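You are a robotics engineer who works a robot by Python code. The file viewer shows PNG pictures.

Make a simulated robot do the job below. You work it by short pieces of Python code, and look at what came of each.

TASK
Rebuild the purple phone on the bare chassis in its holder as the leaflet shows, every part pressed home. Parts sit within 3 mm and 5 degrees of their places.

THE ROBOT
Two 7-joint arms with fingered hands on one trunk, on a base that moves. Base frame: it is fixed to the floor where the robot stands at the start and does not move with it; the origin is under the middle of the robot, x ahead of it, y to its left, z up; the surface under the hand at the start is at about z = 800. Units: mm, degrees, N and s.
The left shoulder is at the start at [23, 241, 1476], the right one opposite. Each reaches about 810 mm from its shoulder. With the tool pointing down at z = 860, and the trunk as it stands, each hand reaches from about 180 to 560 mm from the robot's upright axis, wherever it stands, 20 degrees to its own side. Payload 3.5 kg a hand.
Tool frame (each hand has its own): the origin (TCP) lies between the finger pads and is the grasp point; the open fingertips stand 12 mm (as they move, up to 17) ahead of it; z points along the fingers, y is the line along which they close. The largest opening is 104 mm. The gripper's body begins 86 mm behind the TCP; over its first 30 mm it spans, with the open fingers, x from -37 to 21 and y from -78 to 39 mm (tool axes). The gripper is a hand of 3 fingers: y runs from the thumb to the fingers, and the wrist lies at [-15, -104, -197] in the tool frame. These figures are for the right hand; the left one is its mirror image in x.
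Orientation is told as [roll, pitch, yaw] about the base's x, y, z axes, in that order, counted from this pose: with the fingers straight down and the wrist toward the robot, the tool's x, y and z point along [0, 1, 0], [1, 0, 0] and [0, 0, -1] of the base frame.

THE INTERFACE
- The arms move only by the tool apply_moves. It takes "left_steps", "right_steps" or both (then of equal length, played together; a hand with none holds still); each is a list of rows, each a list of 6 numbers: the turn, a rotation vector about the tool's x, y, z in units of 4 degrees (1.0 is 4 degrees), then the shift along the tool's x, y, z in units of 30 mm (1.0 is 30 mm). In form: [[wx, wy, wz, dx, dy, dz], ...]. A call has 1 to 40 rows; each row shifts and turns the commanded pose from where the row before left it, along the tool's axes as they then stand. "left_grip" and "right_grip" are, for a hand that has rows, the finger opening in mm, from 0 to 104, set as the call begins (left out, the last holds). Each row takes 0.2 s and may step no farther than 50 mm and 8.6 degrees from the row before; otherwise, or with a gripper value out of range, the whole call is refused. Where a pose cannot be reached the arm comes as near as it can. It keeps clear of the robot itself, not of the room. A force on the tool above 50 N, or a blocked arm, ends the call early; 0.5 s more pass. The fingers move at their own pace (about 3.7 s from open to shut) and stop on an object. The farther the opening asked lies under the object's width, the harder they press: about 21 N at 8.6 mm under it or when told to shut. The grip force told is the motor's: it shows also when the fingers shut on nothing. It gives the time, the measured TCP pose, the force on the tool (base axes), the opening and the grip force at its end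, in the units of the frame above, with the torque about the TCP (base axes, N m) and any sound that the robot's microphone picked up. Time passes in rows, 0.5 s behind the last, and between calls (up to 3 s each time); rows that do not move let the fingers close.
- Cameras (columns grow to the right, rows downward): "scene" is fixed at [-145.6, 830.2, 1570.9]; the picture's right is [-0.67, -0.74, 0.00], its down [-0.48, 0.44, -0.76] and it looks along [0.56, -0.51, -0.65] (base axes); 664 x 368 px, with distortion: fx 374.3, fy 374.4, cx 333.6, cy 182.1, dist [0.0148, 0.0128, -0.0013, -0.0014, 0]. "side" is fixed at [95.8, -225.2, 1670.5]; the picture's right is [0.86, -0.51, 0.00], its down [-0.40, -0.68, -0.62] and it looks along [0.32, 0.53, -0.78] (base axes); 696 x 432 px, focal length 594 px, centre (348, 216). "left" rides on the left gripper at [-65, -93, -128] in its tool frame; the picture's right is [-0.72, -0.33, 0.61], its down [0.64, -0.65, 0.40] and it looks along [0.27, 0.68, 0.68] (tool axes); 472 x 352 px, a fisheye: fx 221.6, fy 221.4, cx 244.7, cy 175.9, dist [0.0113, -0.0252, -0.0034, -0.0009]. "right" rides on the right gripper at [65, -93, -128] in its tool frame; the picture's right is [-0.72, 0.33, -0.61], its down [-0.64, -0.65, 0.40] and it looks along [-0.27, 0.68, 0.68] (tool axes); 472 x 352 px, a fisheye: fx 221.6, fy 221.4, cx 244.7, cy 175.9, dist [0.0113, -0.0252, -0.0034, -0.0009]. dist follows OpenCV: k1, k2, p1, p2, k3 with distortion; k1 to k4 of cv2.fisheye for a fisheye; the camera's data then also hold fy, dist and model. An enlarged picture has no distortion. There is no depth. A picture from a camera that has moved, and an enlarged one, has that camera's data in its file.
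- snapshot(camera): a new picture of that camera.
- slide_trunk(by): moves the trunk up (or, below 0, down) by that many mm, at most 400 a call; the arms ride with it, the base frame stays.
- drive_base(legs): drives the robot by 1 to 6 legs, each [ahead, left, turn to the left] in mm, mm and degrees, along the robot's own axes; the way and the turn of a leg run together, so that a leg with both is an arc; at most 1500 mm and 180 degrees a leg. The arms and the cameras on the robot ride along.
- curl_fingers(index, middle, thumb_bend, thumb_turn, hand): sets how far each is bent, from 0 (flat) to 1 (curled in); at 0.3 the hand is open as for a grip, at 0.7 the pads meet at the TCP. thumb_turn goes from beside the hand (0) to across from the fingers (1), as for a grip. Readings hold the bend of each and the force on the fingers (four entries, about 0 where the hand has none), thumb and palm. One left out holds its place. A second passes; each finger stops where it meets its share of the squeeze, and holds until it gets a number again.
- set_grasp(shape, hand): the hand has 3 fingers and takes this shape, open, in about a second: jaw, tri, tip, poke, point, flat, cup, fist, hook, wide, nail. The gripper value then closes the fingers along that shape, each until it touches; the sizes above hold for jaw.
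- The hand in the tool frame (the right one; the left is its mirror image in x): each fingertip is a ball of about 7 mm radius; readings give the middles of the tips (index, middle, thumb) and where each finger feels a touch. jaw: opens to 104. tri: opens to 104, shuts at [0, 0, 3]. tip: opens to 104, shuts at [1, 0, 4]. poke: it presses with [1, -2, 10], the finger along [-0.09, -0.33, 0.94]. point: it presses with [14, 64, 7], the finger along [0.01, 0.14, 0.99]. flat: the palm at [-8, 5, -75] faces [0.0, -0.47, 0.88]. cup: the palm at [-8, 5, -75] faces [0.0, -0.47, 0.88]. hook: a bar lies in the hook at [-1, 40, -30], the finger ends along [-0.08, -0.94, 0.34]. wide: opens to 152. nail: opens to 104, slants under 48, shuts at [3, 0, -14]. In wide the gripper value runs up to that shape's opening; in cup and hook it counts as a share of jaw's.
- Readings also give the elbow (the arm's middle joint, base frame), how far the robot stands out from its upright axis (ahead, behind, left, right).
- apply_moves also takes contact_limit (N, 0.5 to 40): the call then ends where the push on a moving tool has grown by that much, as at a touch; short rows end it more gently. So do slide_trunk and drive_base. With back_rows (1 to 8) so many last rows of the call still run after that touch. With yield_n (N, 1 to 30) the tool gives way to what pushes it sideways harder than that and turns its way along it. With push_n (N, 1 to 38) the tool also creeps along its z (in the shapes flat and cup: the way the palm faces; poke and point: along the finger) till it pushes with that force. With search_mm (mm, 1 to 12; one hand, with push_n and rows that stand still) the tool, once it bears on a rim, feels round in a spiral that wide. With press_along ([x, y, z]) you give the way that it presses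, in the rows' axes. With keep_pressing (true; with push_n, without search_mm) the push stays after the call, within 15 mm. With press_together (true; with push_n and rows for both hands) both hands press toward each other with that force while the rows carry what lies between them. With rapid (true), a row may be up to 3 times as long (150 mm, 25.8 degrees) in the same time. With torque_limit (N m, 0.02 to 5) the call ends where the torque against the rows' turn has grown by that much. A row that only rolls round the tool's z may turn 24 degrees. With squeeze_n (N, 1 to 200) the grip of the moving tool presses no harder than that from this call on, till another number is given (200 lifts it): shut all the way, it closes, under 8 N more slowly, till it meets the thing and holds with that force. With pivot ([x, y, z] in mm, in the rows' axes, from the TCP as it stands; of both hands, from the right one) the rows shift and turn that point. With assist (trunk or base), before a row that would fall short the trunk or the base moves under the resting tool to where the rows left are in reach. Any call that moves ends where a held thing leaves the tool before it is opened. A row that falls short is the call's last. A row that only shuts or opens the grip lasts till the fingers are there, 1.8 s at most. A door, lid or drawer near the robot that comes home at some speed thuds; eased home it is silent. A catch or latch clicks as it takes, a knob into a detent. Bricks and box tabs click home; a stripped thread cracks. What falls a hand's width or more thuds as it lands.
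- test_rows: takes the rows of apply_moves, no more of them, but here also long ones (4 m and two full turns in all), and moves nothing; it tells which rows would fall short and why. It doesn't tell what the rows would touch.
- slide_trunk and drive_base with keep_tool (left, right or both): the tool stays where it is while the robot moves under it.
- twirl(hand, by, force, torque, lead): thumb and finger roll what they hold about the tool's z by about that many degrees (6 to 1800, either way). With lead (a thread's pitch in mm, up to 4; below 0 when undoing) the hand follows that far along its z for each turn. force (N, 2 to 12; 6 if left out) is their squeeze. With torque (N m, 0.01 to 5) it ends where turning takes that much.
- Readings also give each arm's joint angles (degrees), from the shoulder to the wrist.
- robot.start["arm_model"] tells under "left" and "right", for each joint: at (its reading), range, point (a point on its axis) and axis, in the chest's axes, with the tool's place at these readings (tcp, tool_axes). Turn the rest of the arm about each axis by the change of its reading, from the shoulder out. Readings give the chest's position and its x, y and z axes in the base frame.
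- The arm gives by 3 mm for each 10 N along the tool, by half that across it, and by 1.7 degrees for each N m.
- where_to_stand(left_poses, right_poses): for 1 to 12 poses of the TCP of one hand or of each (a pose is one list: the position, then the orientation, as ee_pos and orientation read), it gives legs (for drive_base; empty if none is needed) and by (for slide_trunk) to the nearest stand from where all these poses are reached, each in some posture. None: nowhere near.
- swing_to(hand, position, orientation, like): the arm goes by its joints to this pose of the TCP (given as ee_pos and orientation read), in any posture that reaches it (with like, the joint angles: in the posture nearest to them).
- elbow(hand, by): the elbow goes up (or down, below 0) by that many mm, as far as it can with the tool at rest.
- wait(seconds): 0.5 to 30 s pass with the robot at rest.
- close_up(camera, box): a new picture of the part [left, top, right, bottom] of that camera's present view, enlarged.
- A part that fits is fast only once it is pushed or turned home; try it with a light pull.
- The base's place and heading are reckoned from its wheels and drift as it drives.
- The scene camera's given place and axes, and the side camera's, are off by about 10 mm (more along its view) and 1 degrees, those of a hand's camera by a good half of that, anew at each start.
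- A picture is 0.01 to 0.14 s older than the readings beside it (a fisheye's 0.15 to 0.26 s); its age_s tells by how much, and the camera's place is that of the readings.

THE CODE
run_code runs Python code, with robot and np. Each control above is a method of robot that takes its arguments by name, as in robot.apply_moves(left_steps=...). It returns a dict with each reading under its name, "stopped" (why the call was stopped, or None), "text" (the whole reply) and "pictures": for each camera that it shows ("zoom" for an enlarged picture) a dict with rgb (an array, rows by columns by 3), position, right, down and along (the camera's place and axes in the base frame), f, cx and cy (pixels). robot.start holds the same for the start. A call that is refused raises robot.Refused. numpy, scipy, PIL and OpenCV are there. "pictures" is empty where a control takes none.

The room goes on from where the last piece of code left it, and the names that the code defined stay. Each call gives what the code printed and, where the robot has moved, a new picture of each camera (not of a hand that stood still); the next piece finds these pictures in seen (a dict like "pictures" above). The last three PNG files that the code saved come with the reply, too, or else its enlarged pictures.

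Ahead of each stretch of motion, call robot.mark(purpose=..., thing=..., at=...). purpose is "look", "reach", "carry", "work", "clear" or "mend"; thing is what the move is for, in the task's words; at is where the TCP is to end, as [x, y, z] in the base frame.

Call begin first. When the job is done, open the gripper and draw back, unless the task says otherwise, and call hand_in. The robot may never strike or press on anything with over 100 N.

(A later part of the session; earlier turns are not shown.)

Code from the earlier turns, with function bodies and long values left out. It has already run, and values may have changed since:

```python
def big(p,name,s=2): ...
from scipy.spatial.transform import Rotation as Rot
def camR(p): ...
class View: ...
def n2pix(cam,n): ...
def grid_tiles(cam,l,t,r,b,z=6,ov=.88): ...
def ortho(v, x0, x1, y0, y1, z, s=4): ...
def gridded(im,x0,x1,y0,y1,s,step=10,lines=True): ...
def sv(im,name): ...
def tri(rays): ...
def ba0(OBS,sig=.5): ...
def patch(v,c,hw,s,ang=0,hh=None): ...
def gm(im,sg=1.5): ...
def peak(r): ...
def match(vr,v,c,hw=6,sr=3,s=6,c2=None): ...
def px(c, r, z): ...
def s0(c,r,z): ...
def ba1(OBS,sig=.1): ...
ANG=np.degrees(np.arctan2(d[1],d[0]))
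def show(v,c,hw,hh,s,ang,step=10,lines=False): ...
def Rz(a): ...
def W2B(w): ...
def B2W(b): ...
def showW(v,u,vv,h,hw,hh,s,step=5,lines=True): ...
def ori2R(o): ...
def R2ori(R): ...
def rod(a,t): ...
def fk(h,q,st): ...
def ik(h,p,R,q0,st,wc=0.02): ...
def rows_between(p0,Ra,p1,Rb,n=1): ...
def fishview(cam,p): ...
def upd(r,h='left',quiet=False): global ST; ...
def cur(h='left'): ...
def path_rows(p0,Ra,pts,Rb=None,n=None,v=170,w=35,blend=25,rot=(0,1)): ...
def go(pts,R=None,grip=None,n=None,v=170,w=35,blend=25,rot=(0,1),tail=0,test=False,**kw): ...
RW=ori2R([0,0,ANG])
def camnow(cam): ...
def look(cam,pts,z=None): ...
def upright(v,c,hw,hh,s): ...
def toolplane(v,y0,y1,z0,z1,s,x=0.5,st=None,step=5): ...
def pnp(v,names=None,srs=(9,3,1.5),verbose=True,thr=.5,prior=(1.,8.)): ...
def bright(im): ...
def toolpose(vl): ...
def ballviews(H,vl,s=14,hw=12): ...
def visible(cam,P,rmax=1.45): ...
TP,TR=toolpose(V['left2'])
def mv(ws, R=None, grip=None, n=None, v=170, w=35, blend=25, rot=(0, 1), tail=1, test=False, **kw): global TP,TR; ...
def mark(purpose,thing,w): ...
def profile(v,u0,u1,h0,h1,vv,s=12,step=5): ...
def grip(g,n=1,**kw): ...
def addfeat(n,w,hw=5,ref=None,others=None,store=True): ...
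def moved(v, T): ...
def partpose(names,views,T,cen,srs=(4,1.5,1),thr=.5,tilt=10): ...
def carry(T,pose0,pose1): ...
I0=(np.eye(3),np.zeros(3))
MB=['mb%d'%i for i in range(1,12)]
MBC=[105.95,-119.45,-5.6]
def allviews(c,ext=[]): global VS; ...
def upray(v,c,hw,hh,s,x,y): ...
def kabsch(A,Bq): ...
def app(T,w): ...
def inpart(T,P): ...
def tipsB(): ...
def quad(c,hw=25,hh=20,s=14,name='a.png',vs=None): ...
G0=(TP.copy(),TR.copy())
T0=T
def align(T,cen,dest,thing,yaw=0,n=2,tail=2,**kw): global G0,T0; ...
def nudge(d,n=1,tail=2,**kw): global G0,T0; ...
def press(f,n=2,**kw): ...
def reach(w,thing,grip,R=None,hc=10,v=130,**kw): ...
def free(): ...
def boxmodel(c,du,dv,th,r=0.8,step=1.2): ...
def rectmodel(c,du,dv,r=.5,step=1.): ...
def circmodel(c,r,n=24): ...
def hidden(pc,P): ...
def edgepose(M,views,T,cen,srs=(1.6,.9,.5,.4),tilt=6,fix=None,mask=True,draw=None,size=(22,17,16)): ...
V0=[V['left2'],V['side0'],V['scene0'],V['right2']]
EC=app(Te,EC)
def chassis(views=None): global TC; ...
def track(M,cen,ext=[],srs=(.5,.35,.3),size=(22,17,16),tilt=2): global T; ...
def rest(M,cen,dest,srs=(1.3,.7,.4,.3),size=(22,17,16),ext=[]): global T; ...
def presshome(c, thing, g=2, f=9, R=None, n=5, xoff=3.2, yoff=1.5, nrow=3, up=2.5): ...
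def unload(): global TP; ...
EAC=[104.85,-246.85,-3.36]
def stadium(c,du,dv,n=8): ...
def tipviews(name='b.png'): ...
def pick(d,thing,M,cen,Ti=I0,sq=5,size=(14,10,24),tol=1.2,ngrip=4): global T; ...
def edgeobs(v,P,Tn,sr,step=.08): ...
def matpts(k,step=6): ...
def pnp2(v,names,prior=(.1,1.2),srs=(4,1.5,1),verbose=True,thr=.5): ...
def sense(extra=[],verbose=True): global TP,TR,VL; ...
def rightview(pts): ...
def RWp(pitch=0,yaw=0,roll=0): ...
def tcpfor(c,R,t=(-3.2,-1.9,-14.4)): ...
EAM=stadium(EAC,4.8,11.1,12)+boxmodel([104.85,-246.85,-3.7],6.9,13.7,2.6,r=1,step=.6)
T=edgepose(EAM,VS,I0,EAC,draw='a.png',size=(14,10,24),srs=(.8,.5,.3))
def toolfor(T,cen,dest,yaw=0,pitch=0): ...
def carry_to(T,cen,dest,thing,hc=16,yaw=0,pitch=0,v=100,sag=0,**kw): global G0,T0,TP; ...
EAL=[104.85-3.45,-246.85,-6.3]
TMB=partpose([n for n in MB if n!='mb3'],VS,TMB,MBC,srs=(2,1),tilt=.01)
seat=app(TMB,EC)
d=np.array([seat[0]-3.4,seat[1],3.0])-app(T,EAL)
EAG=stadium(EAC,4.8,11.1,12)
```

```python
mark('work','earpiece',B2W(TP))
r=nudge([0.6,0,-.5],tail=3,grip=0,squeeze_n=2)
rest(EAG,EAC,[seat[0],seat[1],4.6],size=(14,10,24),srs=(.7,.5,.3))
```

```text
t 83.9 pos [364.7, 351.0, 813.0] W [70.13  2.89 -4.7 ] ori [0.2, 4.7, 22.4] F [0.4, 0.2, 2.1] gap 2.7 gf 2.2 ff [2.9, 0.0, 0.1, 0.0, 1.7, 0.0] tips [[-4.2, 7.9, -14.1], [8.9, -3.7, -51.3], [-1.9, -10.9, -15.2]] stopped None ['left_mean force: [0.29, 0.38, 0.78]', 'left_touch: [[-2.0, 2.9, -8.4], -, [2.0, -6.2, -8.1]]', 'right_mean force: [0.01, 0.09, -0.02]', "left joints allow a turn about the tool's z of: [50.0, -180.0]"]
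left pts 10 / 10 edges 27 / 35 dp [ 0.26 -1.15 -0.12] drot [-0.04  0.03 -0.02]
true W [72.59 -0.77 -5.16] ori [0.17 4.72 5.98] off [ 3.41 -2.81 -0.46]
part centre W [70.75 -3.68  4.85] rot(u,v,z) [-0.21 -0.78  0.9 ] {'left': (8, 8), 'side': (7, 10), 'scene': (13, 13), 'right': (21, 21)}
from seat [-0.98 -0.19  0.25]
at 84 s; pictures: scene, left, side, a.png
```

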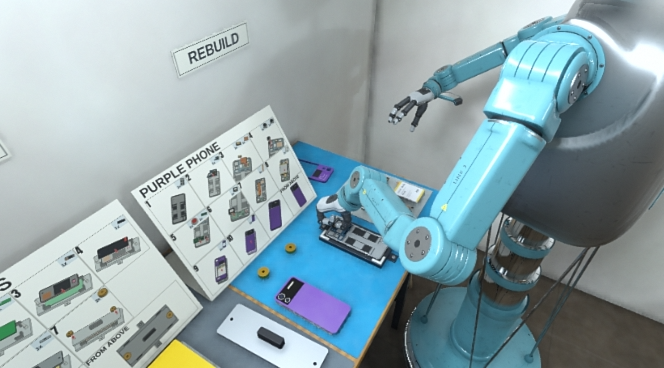

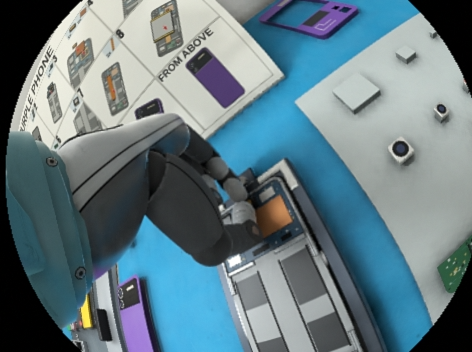

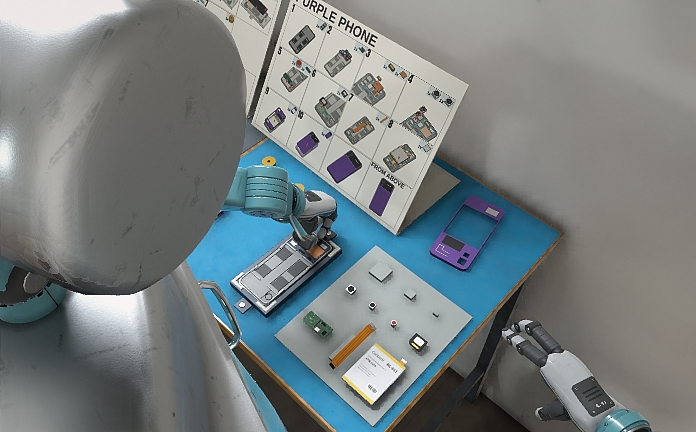

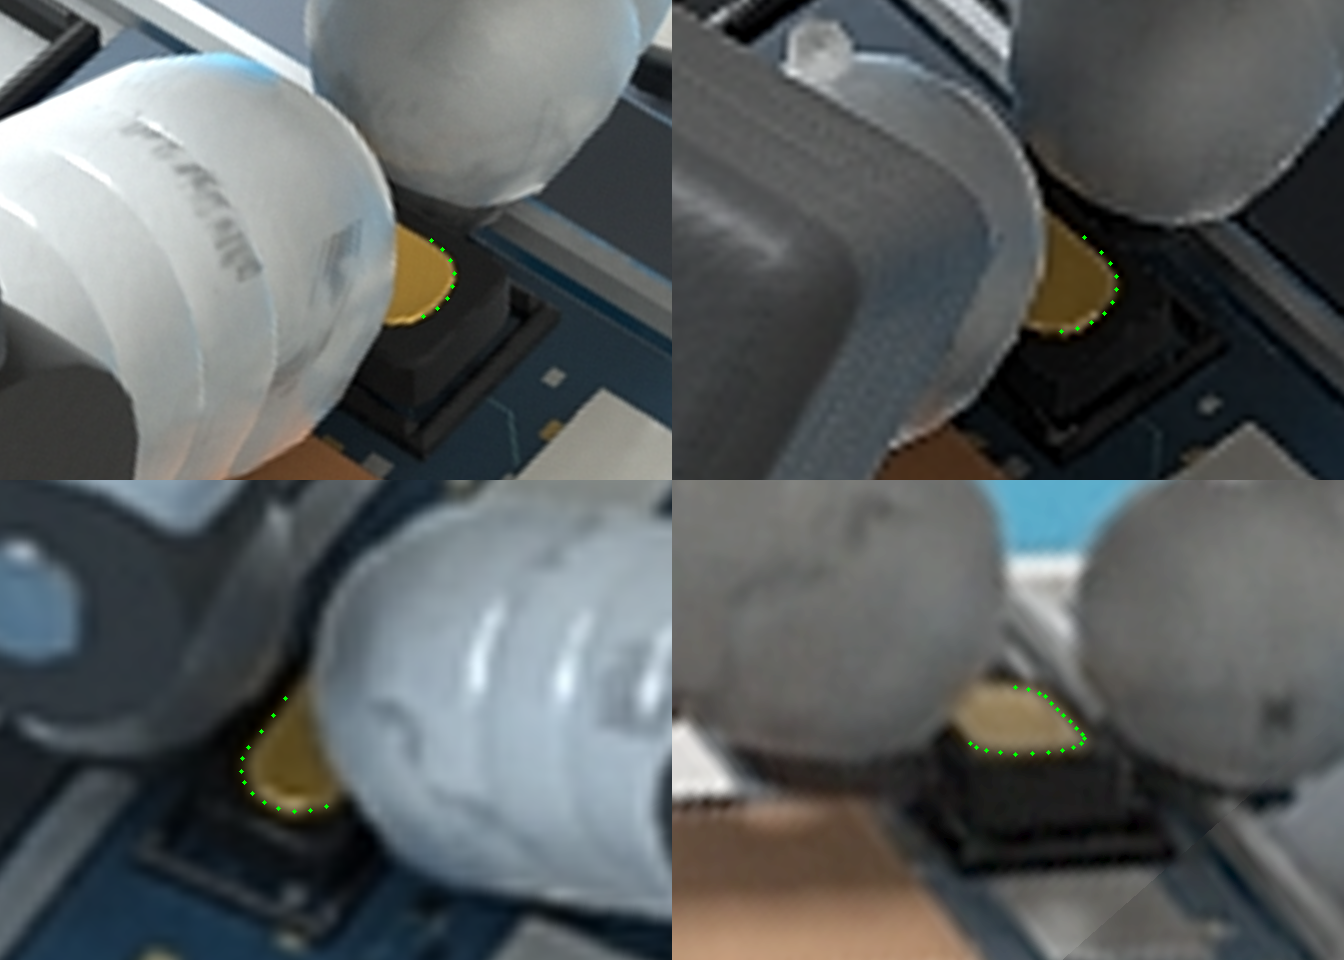

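```python
r=nudge([0.9,0.1,0],tail=2)
rest(EAG,EAC,[seat[0],seat[1],4.7],size=(14,10,24),srs=(.7,.5,.3))
```

```text
t 84.6 pos [366.1, 352.5, 812.3] W [71.9   3.93 -5.4 ] ori [0.2, 4.5, 22.4] F [-0.1, -0.1, 1.5] gap 2.8 gf 2.2 ff [3.5, 0.0, 0.0, 0.0, 1.9, 0.0] tips [[-4.2, 7.9, -14.1], [8.9, -3.7, -51.3], [-1.9, -10.9, -15.2]] stopped None ['left_mean force: [0.67, 0.48, 1.77]', 'left_touch: [[-2.9, 2.7, -8.4], -, [-0.8, -5.9, -8.5]]', 'right_mean force: [-0.11, -0.03, -0.05]', "left joints allow a turn about the tool's z of: [50.0, -180.0]"]
left pts 9 / 9 edges 28 / 34 dp [-0.11 -1.38  0.46] drot [-0.04 -0.09 -0.04]
true W [72.84 -0.56 -5.34] ori [0.19 4.65 5.97] off [ 2.18 -4.03  0.06]
part centre W [71.16 -3.39  4.62] rot(u,v,z) [-1.22 -3.23 -0.82] {'left': (4, 8), 'side': (10, 10), 'scene': (13, 13), 'right': (22, 22)}
from seat [-0.57  0.1  -0.08]
at 85 s; pictures: scene, side, a.png
```

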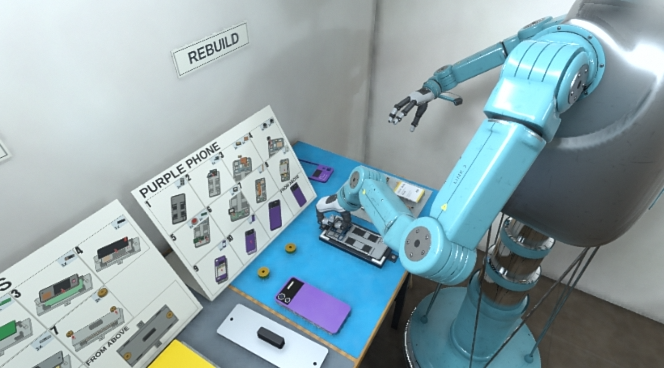

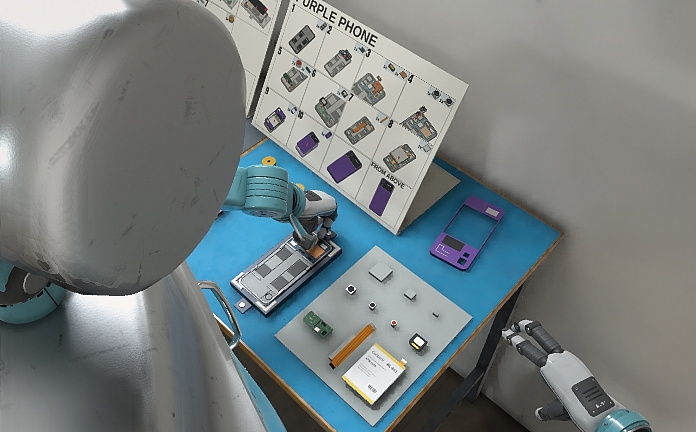

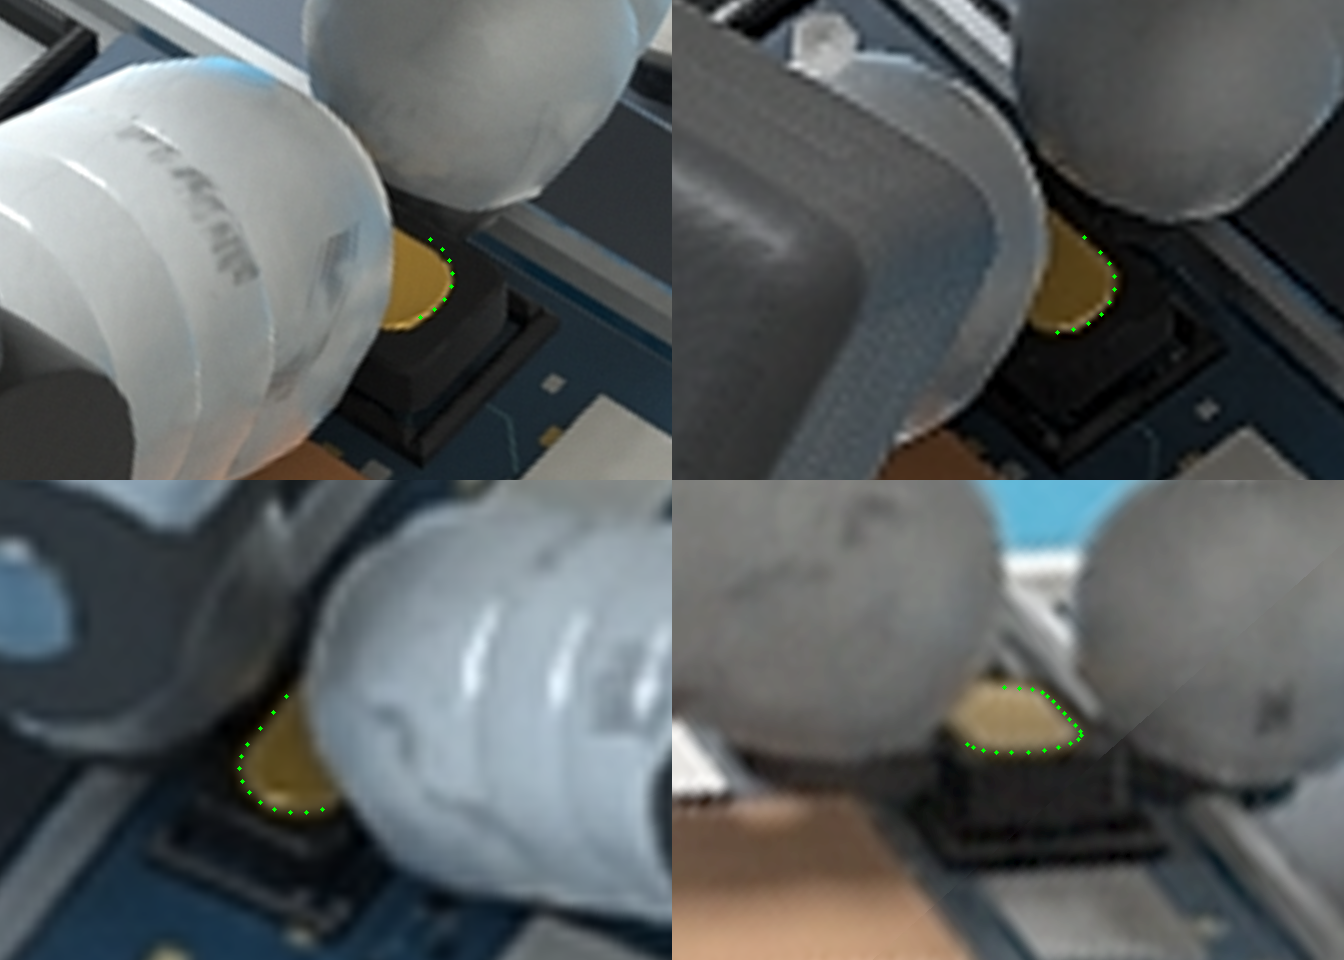

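```python
def presshome(c,thing,g=0,f=9,R=None,t=(-3.6,-1.5,-7.0),nrow=3,up=2.0,nclose=3):
    R=RW if R is None else R
    w=B2W(TP); p=tcpfor([c[0],c[1],c[2]+up],R,t)
    mark('work',thing,p-[0,0,up+1.4])
    mv([[w[0],w[1],w[2]+.6*(p[2]-w[2])],p],R,n=2,blend=1,tail=0)
    grip(g,1,squeeze_n=3)
    return press(f,nrow)
mark('clear','earpiece',B2W(TP))
r=grip(9,1)
r=presshome([seat[0],seat[1],4.7],'earpiece')
rest(EAG,EAC,[seat[0],seat[1],3.4],size=(14,10,24),srs=(.7,.5,.3))
```

```text
t 85.8 pos [365.9, 352.3, 812.2] W [71.65  3.8  -5.5 ] ori [0.2, 4.7, 22.4] F [-0.3, 0.3, 1.0] gap 7.5 gf 0.2 ff [1.1, 0.0, 0.1, 0.0, 0.1, 0.0] tips [[-2.6, 8.8, -14.0], [8.9, -3.7, -51.3], [-2.0, -12.2, -14.8]] stopped None ['left_mean force: [0.28, 0.07, 1.37]', 'left_touch: [[-6.9, 6.3, -8.0], -, -]', 'right_mean force: [0.13, 0.09, 0.18]', "left joints allow a turn about the tool's z of: [50.0, -180.0]"]
t 86.7 pos [364.9, 352.2, 819.7] W [70.66  3.99  2.  ] ori [-0.1, 0.0, 16.4] F [0.1, 0.0, 0.6] gap 9.3 gf 0.0 ff [0.0, 0.0, 0.0, 0.1, 0.0, 0.1] tips [[-3.6, 12.1, -14.3], [9.1, -4.6, -49.1], [-2.0, -12.2, -14.8]] stopped None ["left joints allow a turn about the tool's z of: [40.0, -200.0]"]
t 87.8 pos [365.2, 352.2, 819.9] W [70.95  3.9   2.2 ] ori [-0.1, 0.0, 16.4] F [-0.5, 0.7, 0.6] gap 0.0 gf 2.7 ff [0.0, 0.0, 0.1, 0.1, 0.1, 0.0] tips [[-4.0, 3.5, -13.4], [9.7, -3.5, -48.3], [-1.5, -8.4, -15.3]] stopped None ['left_mean force: [0.03, 0.32, 0.09]', 'right_mean force: [-0.28, 0.24, -0.1]', "left joints allow a turn about the tool's z of: [40.0, -200.0]"]
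t 88.6 pos [367.2, 352.7, 812.9] W [73.01  3.81 -4.8 ] ori [-0.2, -0.2, 16.3] F [0.7, 1.8, 7.6] gap 0.0 gf 3.2 ff [8.5, 0.0, 0.0, 0.0, 0.0, 0.0] tips [[-4.4, 3.1, -13.7], [9.5, -3.4, -52.9], [-2.2, -7.5, -15.8]] stopped None ['left_mean force: [-0.32, 0.0, 2.31]', 'left_touch: [[-5.5, 0.2, -12.1], -, -]', 'right_mean force: [-0.03, -0.07, -0.01]', "left joints allow a turn about the tool's z of: [40.0, -190.0]", 'heard: snap']
left pts 10 / 10 edges 30 / 33 dp [0.4  0.84 1.38] drot [ 0.06  0.2  -0.  ]
true W [73.94  0.29 -4.29] ori [-0.22 -0.01 -0.03] off [ 1.9  -3.1   0.51]
part centre W [71.82 -3.35  3.25] rot(u,v,z) [1.91 3.24 3.99] {'left': (6, 6), 'side': (6, 7), 'scene': (7, 6), 'right': (10, 12)}
from seat [ 0.09  0.14 -0.15]
at 89 s; pictures: scene, left, side, a.png
```

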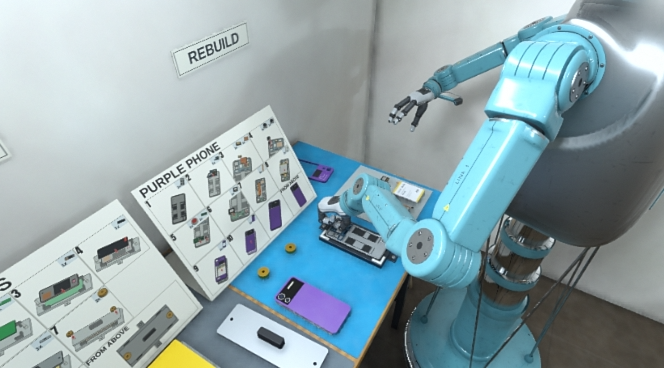

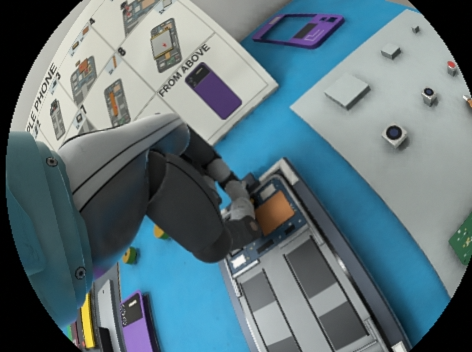

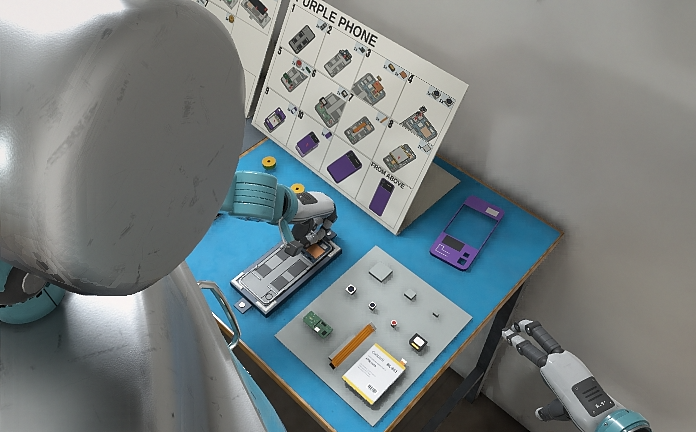

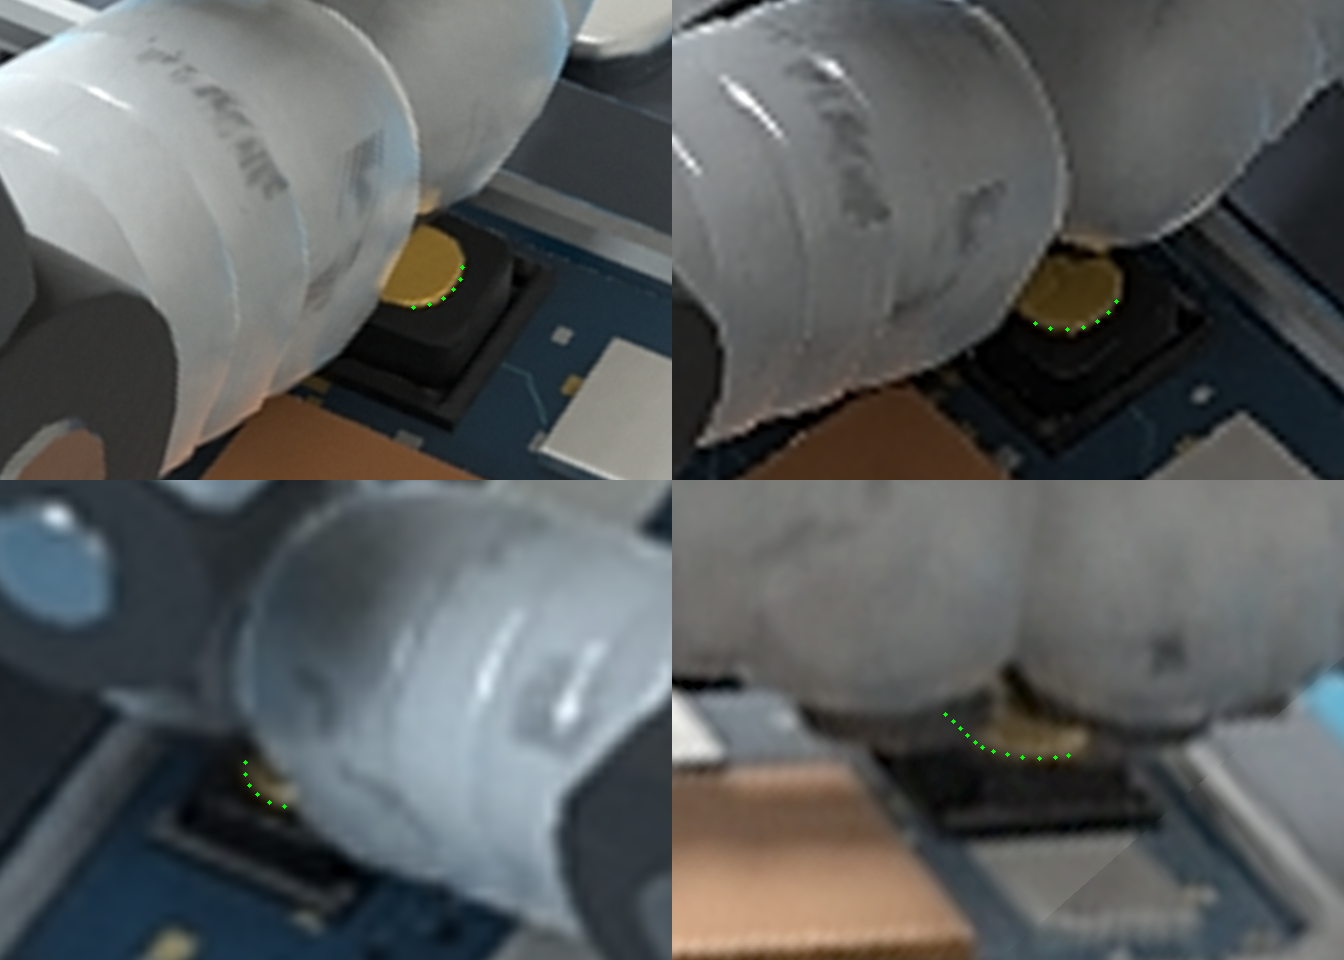

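```python
C1=[42.2,-115.6,-1.67]; C2=[42.1,-162.3,-1.65]
C1M=circmodel(C1,5.65,32)+boxmodel([42.2,-115.6,-2.0],13.7,13.7,4.3,r=1.2,step=.9)
C2M=circmodel(C2,4.05,28)+boxmodel([42.1,-162.3,-2.0],9.7,9.7,4.3,r=1.2,step=.7)
_=edgepose(C1M,V0,I0,C1,mask=False,srs=(.5,.3)); _=edgepose(C2M,V0,I0,C2,mask=False,srs=(.5,.3))
allviews(C1); TC1=edgepose(circmodel(C1,5.65,32),VS,(np.eye(3),Rz(ANG)@[-1.5,0,0]),C1,mask=False,srs=(1,.6,.4),tilt=.1)
TC1=edgepose(C1M,VS,TC1,C1,mask=False,srs=(.6,.4,.3),draw='b.png',size=(14,10,24))
c=app(TC1,C1); unload()
Rs=RWp(-1,2)
reach(tcpfor(c+[0,0,11],Rs,(-3,-1.3,-13.4)),'large camera',21,R=Rs,hc=10)
allviews(c); print(B2W(tipsB()))
sv(profile(VS[3],0,90,-15,20,c[1],16),'a.png')
```

```text
part centre W [  42.13 -115.64   -1.63] rot(u,v,z) [ 0.04  0.04 -0.09] {'left': (57, 80), 'side': (80, 80), 'scene': (73, 80), 'right': (72, 80)}
part centre W [  42.18 -162.36   -1.62] rot(u,v,z) [-0.47  0.31 -0.02] {'left': (42, 68), 'side': (67, 68), 'scene': (54, 68), 'right': (62, 68)}
left pts 10 / 10 edges 31 / 33 dp [0.38 0.84 1.35] drot [ 0.06  0.19 -0.  ]
true W [73.94  0.29 -4.31] ori [-0.22 -0.02 -0.03] off [ 1.89 -3.1   0.5 ]
part centre W [  40.6  -115.2    -1.88] rot(u,v,z) [-0.47 -1.53  0.03] {'left': (21, 32), 'side': (30, 32), 'scene': (2, 32), 'right': (32, 32)}
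part centre W [  40.54 -115.22   -1.85] rot(u,v,z) [-0.88 -0.38  0.5 ] {'left': (64, 80), 'side': (76, 80), 'scene': (7, 80), 'right': (73, 80)}
t 90.9 pos [366.0, 233.3, 812.2] W [  37.7  -110.26   -5.5 ] ori [0.3, -0.4, 18.5] F [0.2, -0.2, 0.3] gap 21.3 gf 0.1 ff [0.0, 0.0, 0.1, 0.1, 0.0, 0.0] tips [[-2.4, 18.0, -14.2], [9.4, -3.5, -47.1], [-2.1, -18.4, -14.7]] stopped None ['left_mean force: [0.36, 0.46, -0.35]', 'right_mean force: [-0.34, -0.25, -0.41]', "left joints allow a turn about the tool's z of: [70.0, -70.0]"]
left pts 10 / 11 edges 45 / 45 dp [0.56 1.26 0.76] drot [ 0.01  0.06 -0.04]
true W [  41.1  -113.42   -6.15] ori [ 0.25 -0.39  2.09] off [ 4.16 -2.06 -0.65]
[[  59.08 -115.23    8.16]
 [  36.94 -104.37   40.97]
 [  22.69 -116.26    8.42]]
at 91 s; pictures: scene, left, side, b.png, a.png
```

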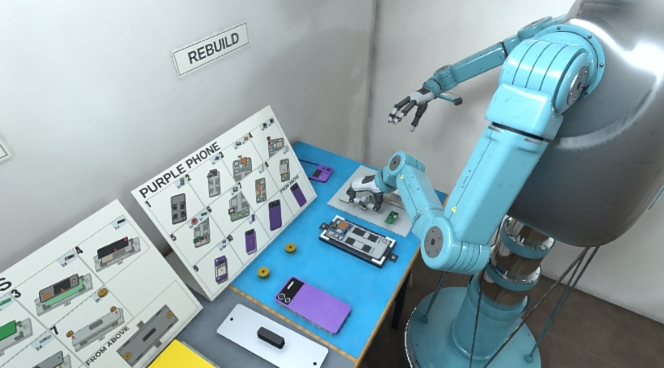

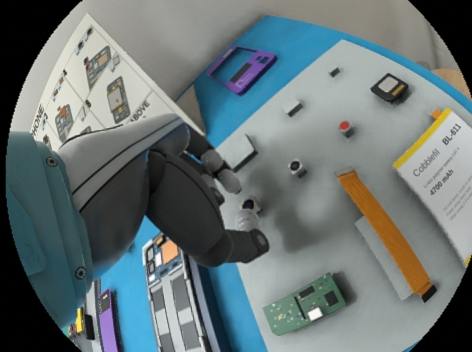

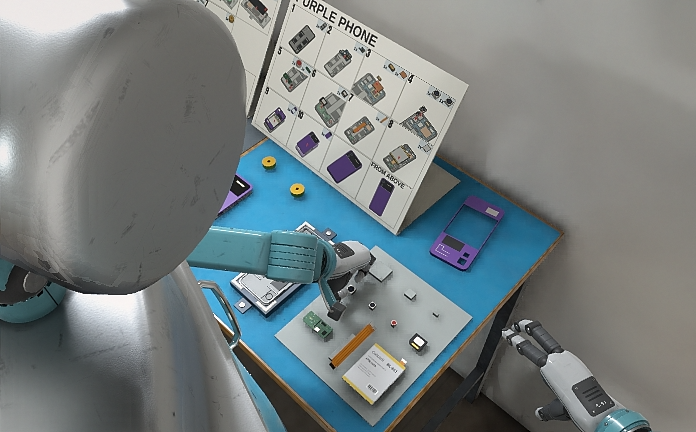

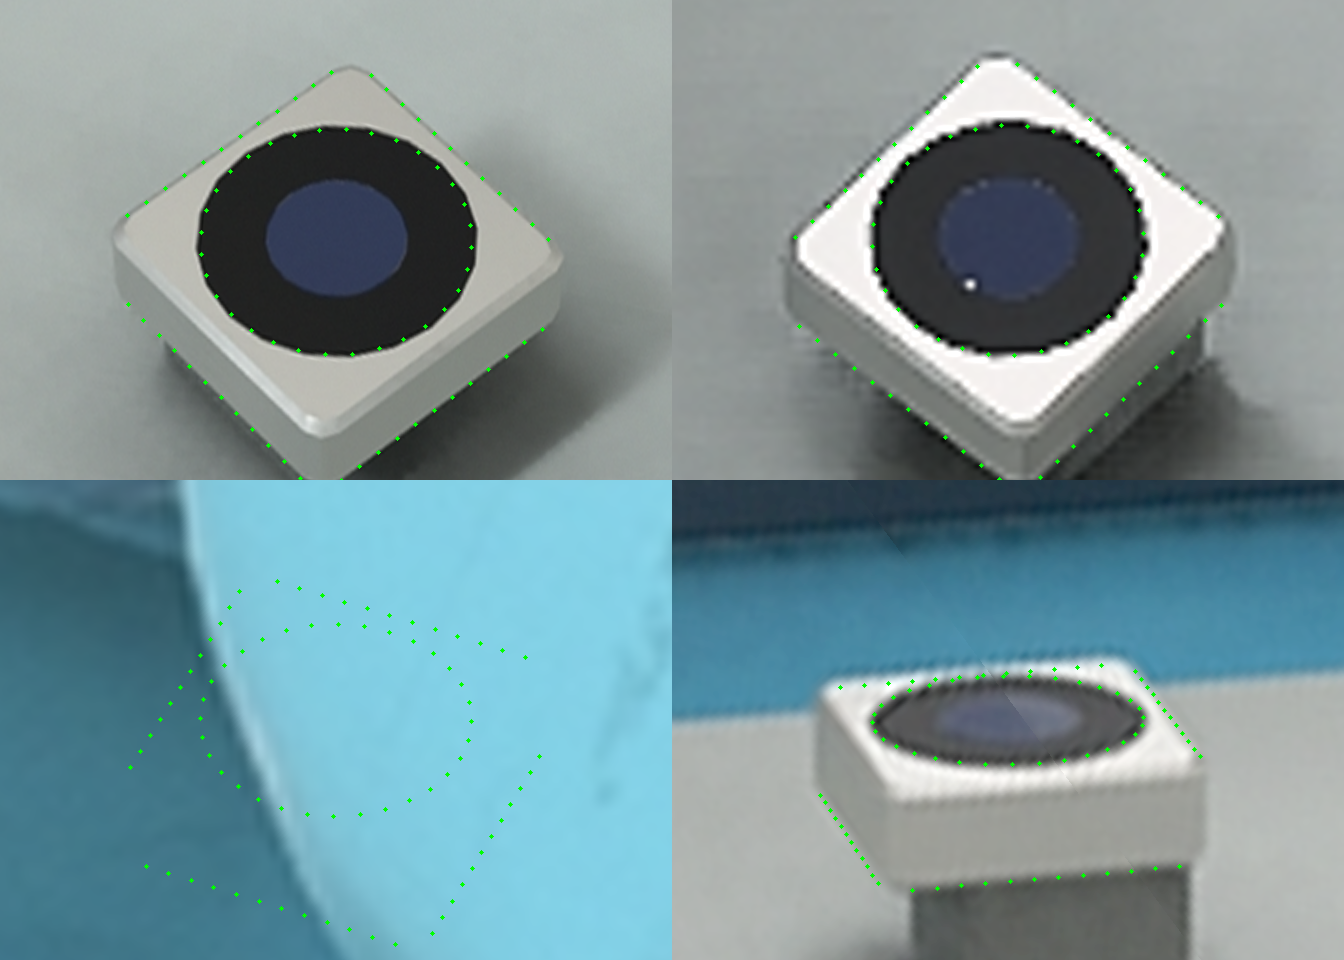

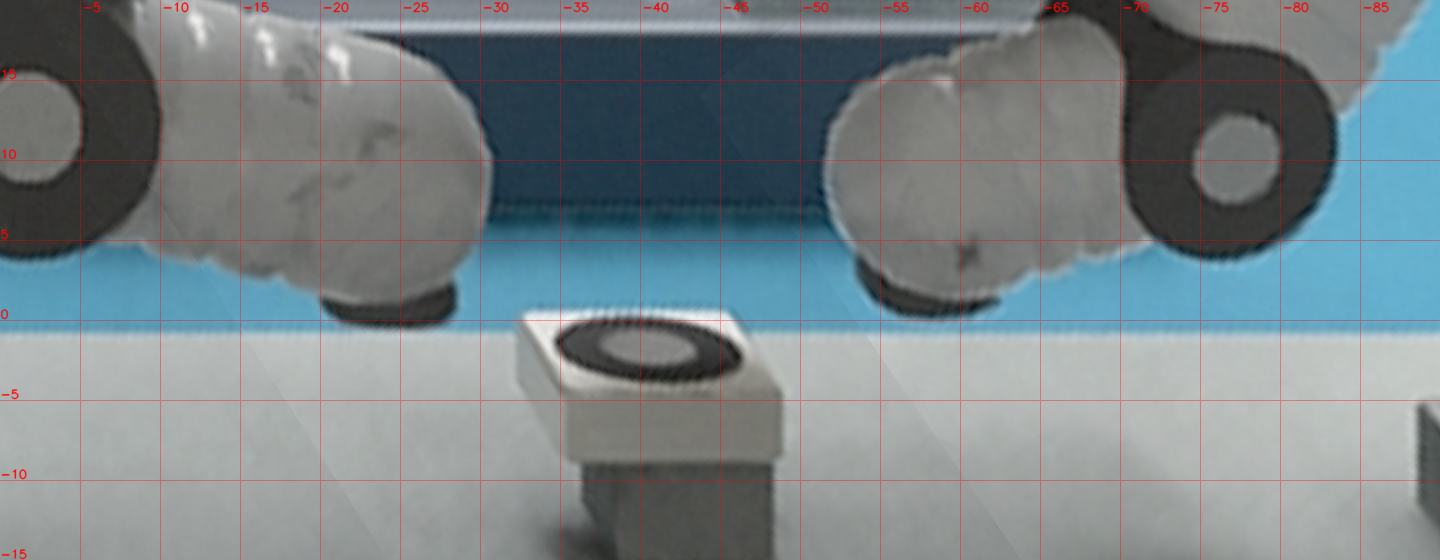

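```python
def pick(d,thing,M,cen,Ti=I0,sq=4,size=(14,10,24),tol=1.2,ngrip=4,srs=(1.,.6,.4,.3)):
    global T
    w=B2W(TP); d=np.array(d,float); g=w+d
    mark('reach',thing,g)
    mv([w+d*[1,1,.35],g],n=3,blend=3,tail=2)
    sense([W2B(app(Ti,cen))])
    if not(free() and np.abs(B2W(TP)-g).max()<tol): print('NOT CLOSED',B2W(TP)-g); return False
    grip(0,ngrip,squeeze_n=sq)
    allviews(app(Ti,cen)); T=edgepose(M,VS,Ti,cen,draw='a.png',size=size,srs=srs); print(inpart(T,tipsB())); return True
C1M=circmodel([42.15,-115.62,-1.8],5.8,32)+circmodel([42.15,-115.62,-1.7],2.95,20)+boxmodel([42.15,-115.62,-2.05],13.7,13.7,4.3,r=1.2,step=.9); C1=[42.15,-115.62,-1.8]
ok=pick([0,.9,-10.5],'large camera',C1M,C1,TC1)
sv(profile(VS[3],0,90,-15,20,c[1],16),'b.png')
```

```text
t 92.0 pos [366.0, 235.0, 801.4] W [  38.19 -108.63  -16.3 ] ori [0.3, -0.4, 18.5] F [-0.6, 0.3, 0.5] gap 21.3 gf 0.1 ff [0.0, 0.1, 0.1, 0.0, 0.0, 0.1] tips [[-2.4, 18.0, -14.2], [9.4, -3.5, -47.1], [-2.1, -18.4, -14.7]] stopped None ['left_mean force: [0.01, 0.04, -0.12]', 'right_mean force: [0.02, 0.08, 0.22]', "left joints allow a turn about the tool's z of: [70.0, -70.0]"]
left pts 10 / 11 edges 47 / 47 dp [0.61 0.32 0.97] drot [-0.08 -0.   -0.09]
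true W [  40.79 -112.15  -16.04] ori [ 0.25 -0.37  2.07] off [ 3.51 -2.63  0.26]
t 93.6 pos [366.3, 235.0, 801.8] W [  38.47 -108.72  -15.9 ] ori [0.3, -0.4, 18.5] F [1.7, 0.9, 1.4] gap 10.8 gf 3.7 ff [3.3, 0.0, 0.0, 0.0, 1.8, 0.0] tips [[-3.4, 12.1, -14.2], [7.8, -3.9, -55.8], [-1.9, -13.2, -15.2]] stopped None ['left_mean force: [0.51, 0.35, -0.04]', 'left_touch: [[-1.3, 7.1, -10.9], -, [-4.0, -8.1, -13.4]]', 'right_mean force: [-0.06, -0.09, 0.04]', "left joints allow a turn about the tool's z of: [70.0, -70.0]"]
left pts 10 / 11 edges 46 / 46 dp [0.62 0.36 0.54] drot [-0.09 -0.02 -0.07]
true W [  41.23 -112.2   -16.11] ori [ 0.21 -0.38  2.09] off [ 3.64 -2.55 -0.21]
part centre W [  40.12 -115.23   -1.66] rot(u,v,z) [-0.28 -1.24 -1.12] {'left': (57, 64), 'side': (47, 70), 'scene': (46, 67), 'right': (59, 67)}
[[  55.37 -115.34   -2.27]
 [  39.4  -105.42   39.67]
 [  30.05 -115.27   -0.88]]
at 94 s; pictures: scene, left, side, a.png, b.png
```

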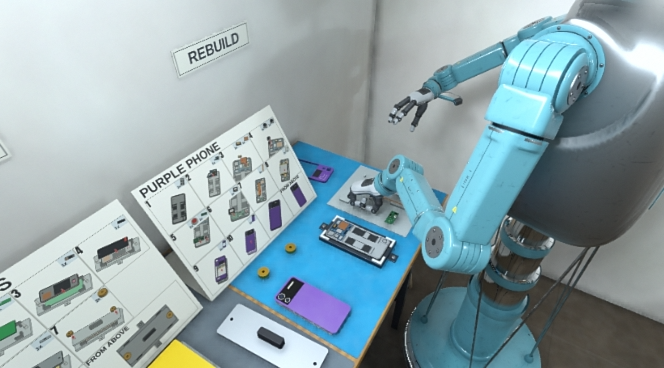

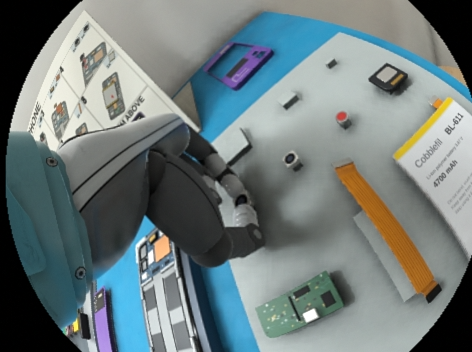

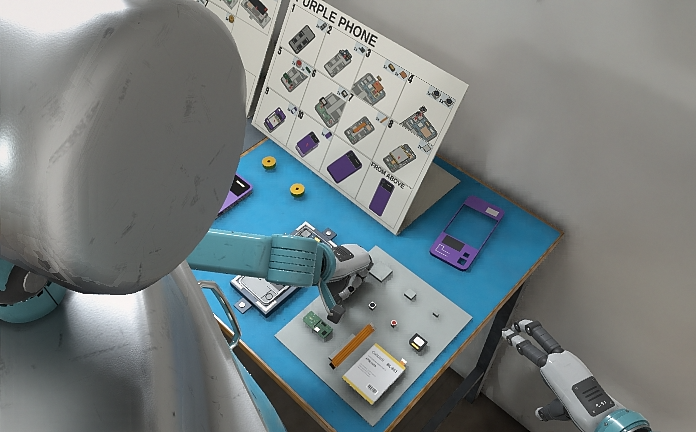

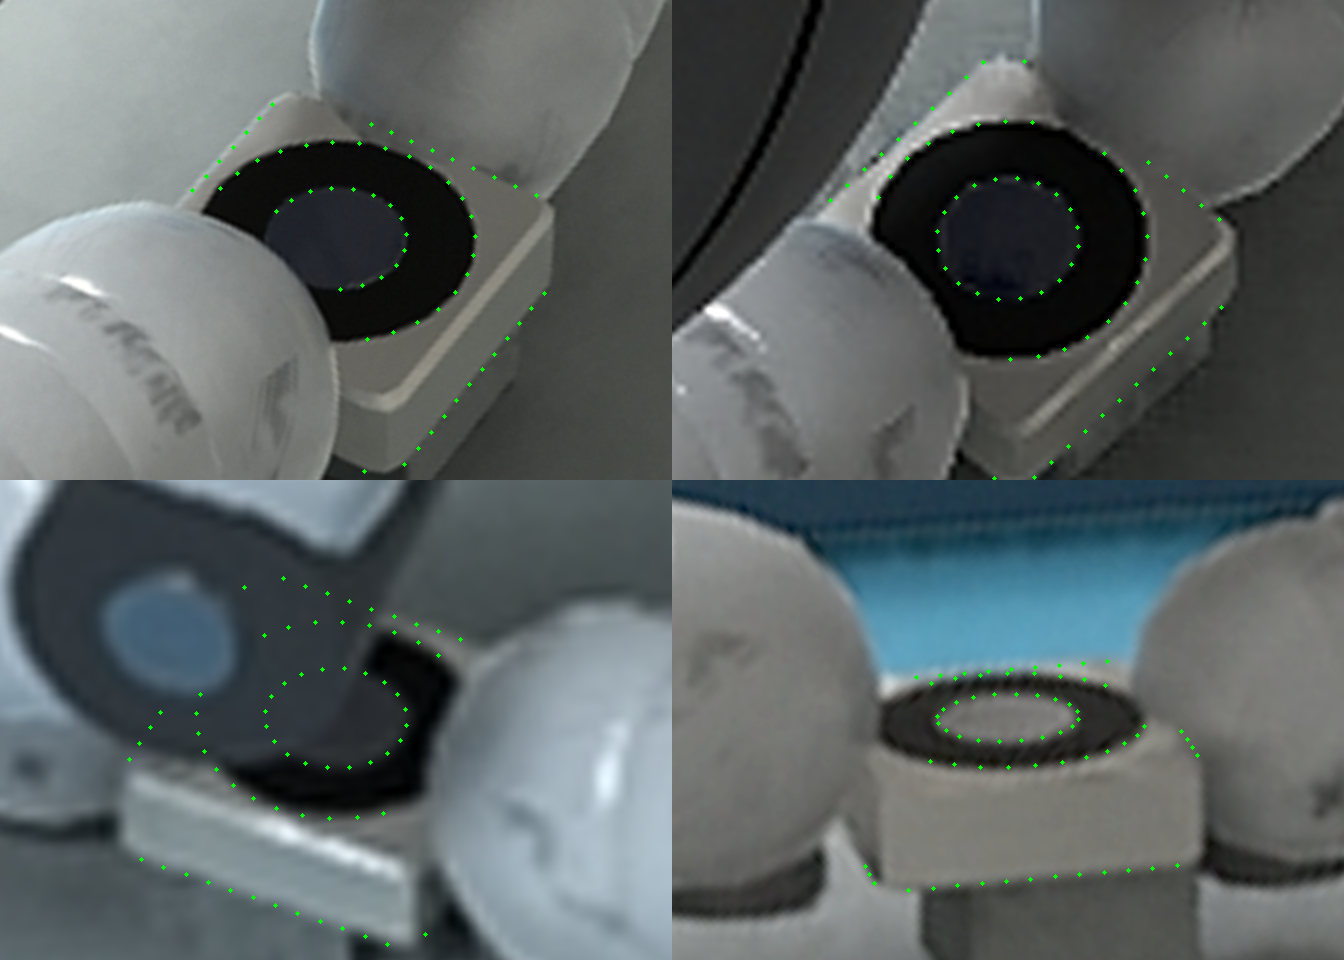

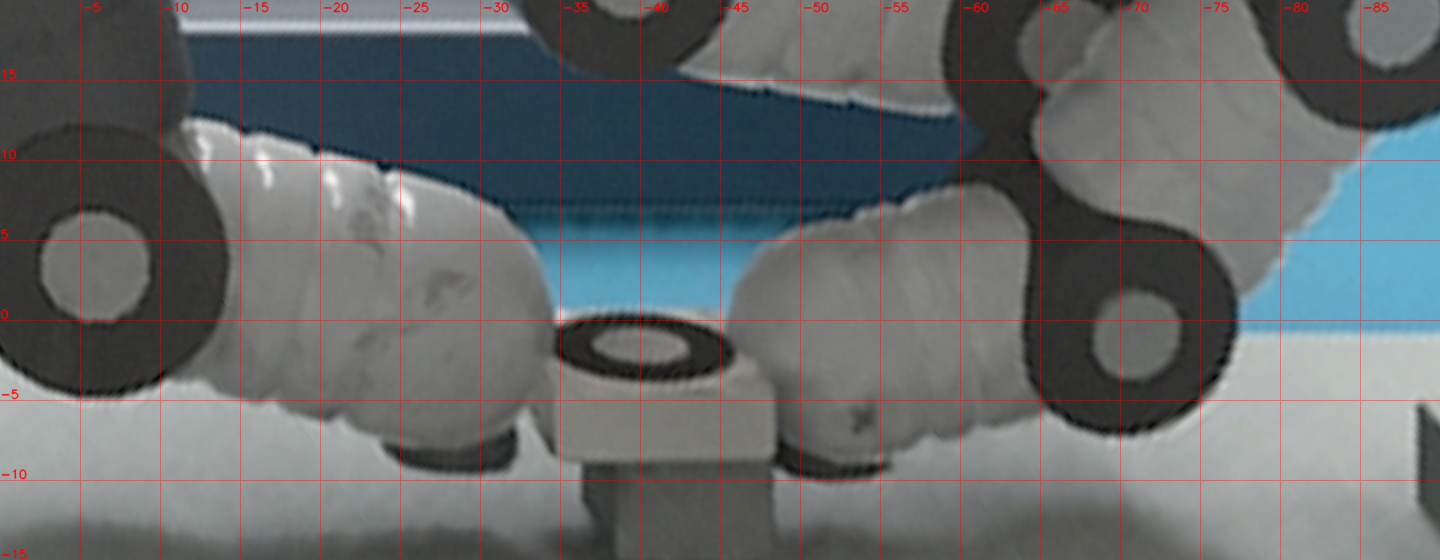

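```python
mark('carry','large camera',B2W(TP)+[0,0,4])
r=nudge([0,0,4],n=2,tail=2)
c=track(C1M,C1,srs=(.8,.5,.3,.25),size=(14,10,24),tilt=6); print(inpart(T,tipsB()))
```

```text
t 94.5 pos [366.3, 234.8, 806.0] W [  38.42 -108.91  -11.7 ] ori [0.5, -0.8, 18.5] F [-0.1, 0.0, 0.2] gap 10.4 gf 3.8 ff [2.9, 0.0, 0.0, 0.0, 2.7, 0.0] tips [[-3.1, 11.8, -13.8], [7.8, -3.9, -55.8], [-1.9, -13.2, -15.2]] stopped None ['left_mean force: [0.11, -0.07, 0.51]', 'left_touch: [[-3.6, 5.7, -13.9], -, [-3.1, -8.0, -12.6]]', 'right_mean force: [-0.12, -0.17, 0.25]', "left joints allow a turn about the tool's z of: [70.0, -70.0]"]
left pts 9 / 10 edges 50 / 50 dp [1.13 0.46 0.31] drot [-0.42  0.38  0.02]
true W [  39.92 -112.22  -12.85] ori [ 0.16 -0.31  2.05] off [ 2.39 -2.75 -1.15]
pred [  38.82 -115.24    1.61]
part centre W [  38.39 -115.32    1.56] rot(u,v,z) [ 0.2  -3.95 -2.16] {'left': (53, 62), 'side': (23, 69), 'scene': (45, 67), 'right': (63, 68)}
[[  55.41 -114.74   -3.28]
 [  41.67 -105.01   39.69]
 [  30.53 -115.38   -0.28]]
at 95 s; pictures: scene, left, side, a.png
```

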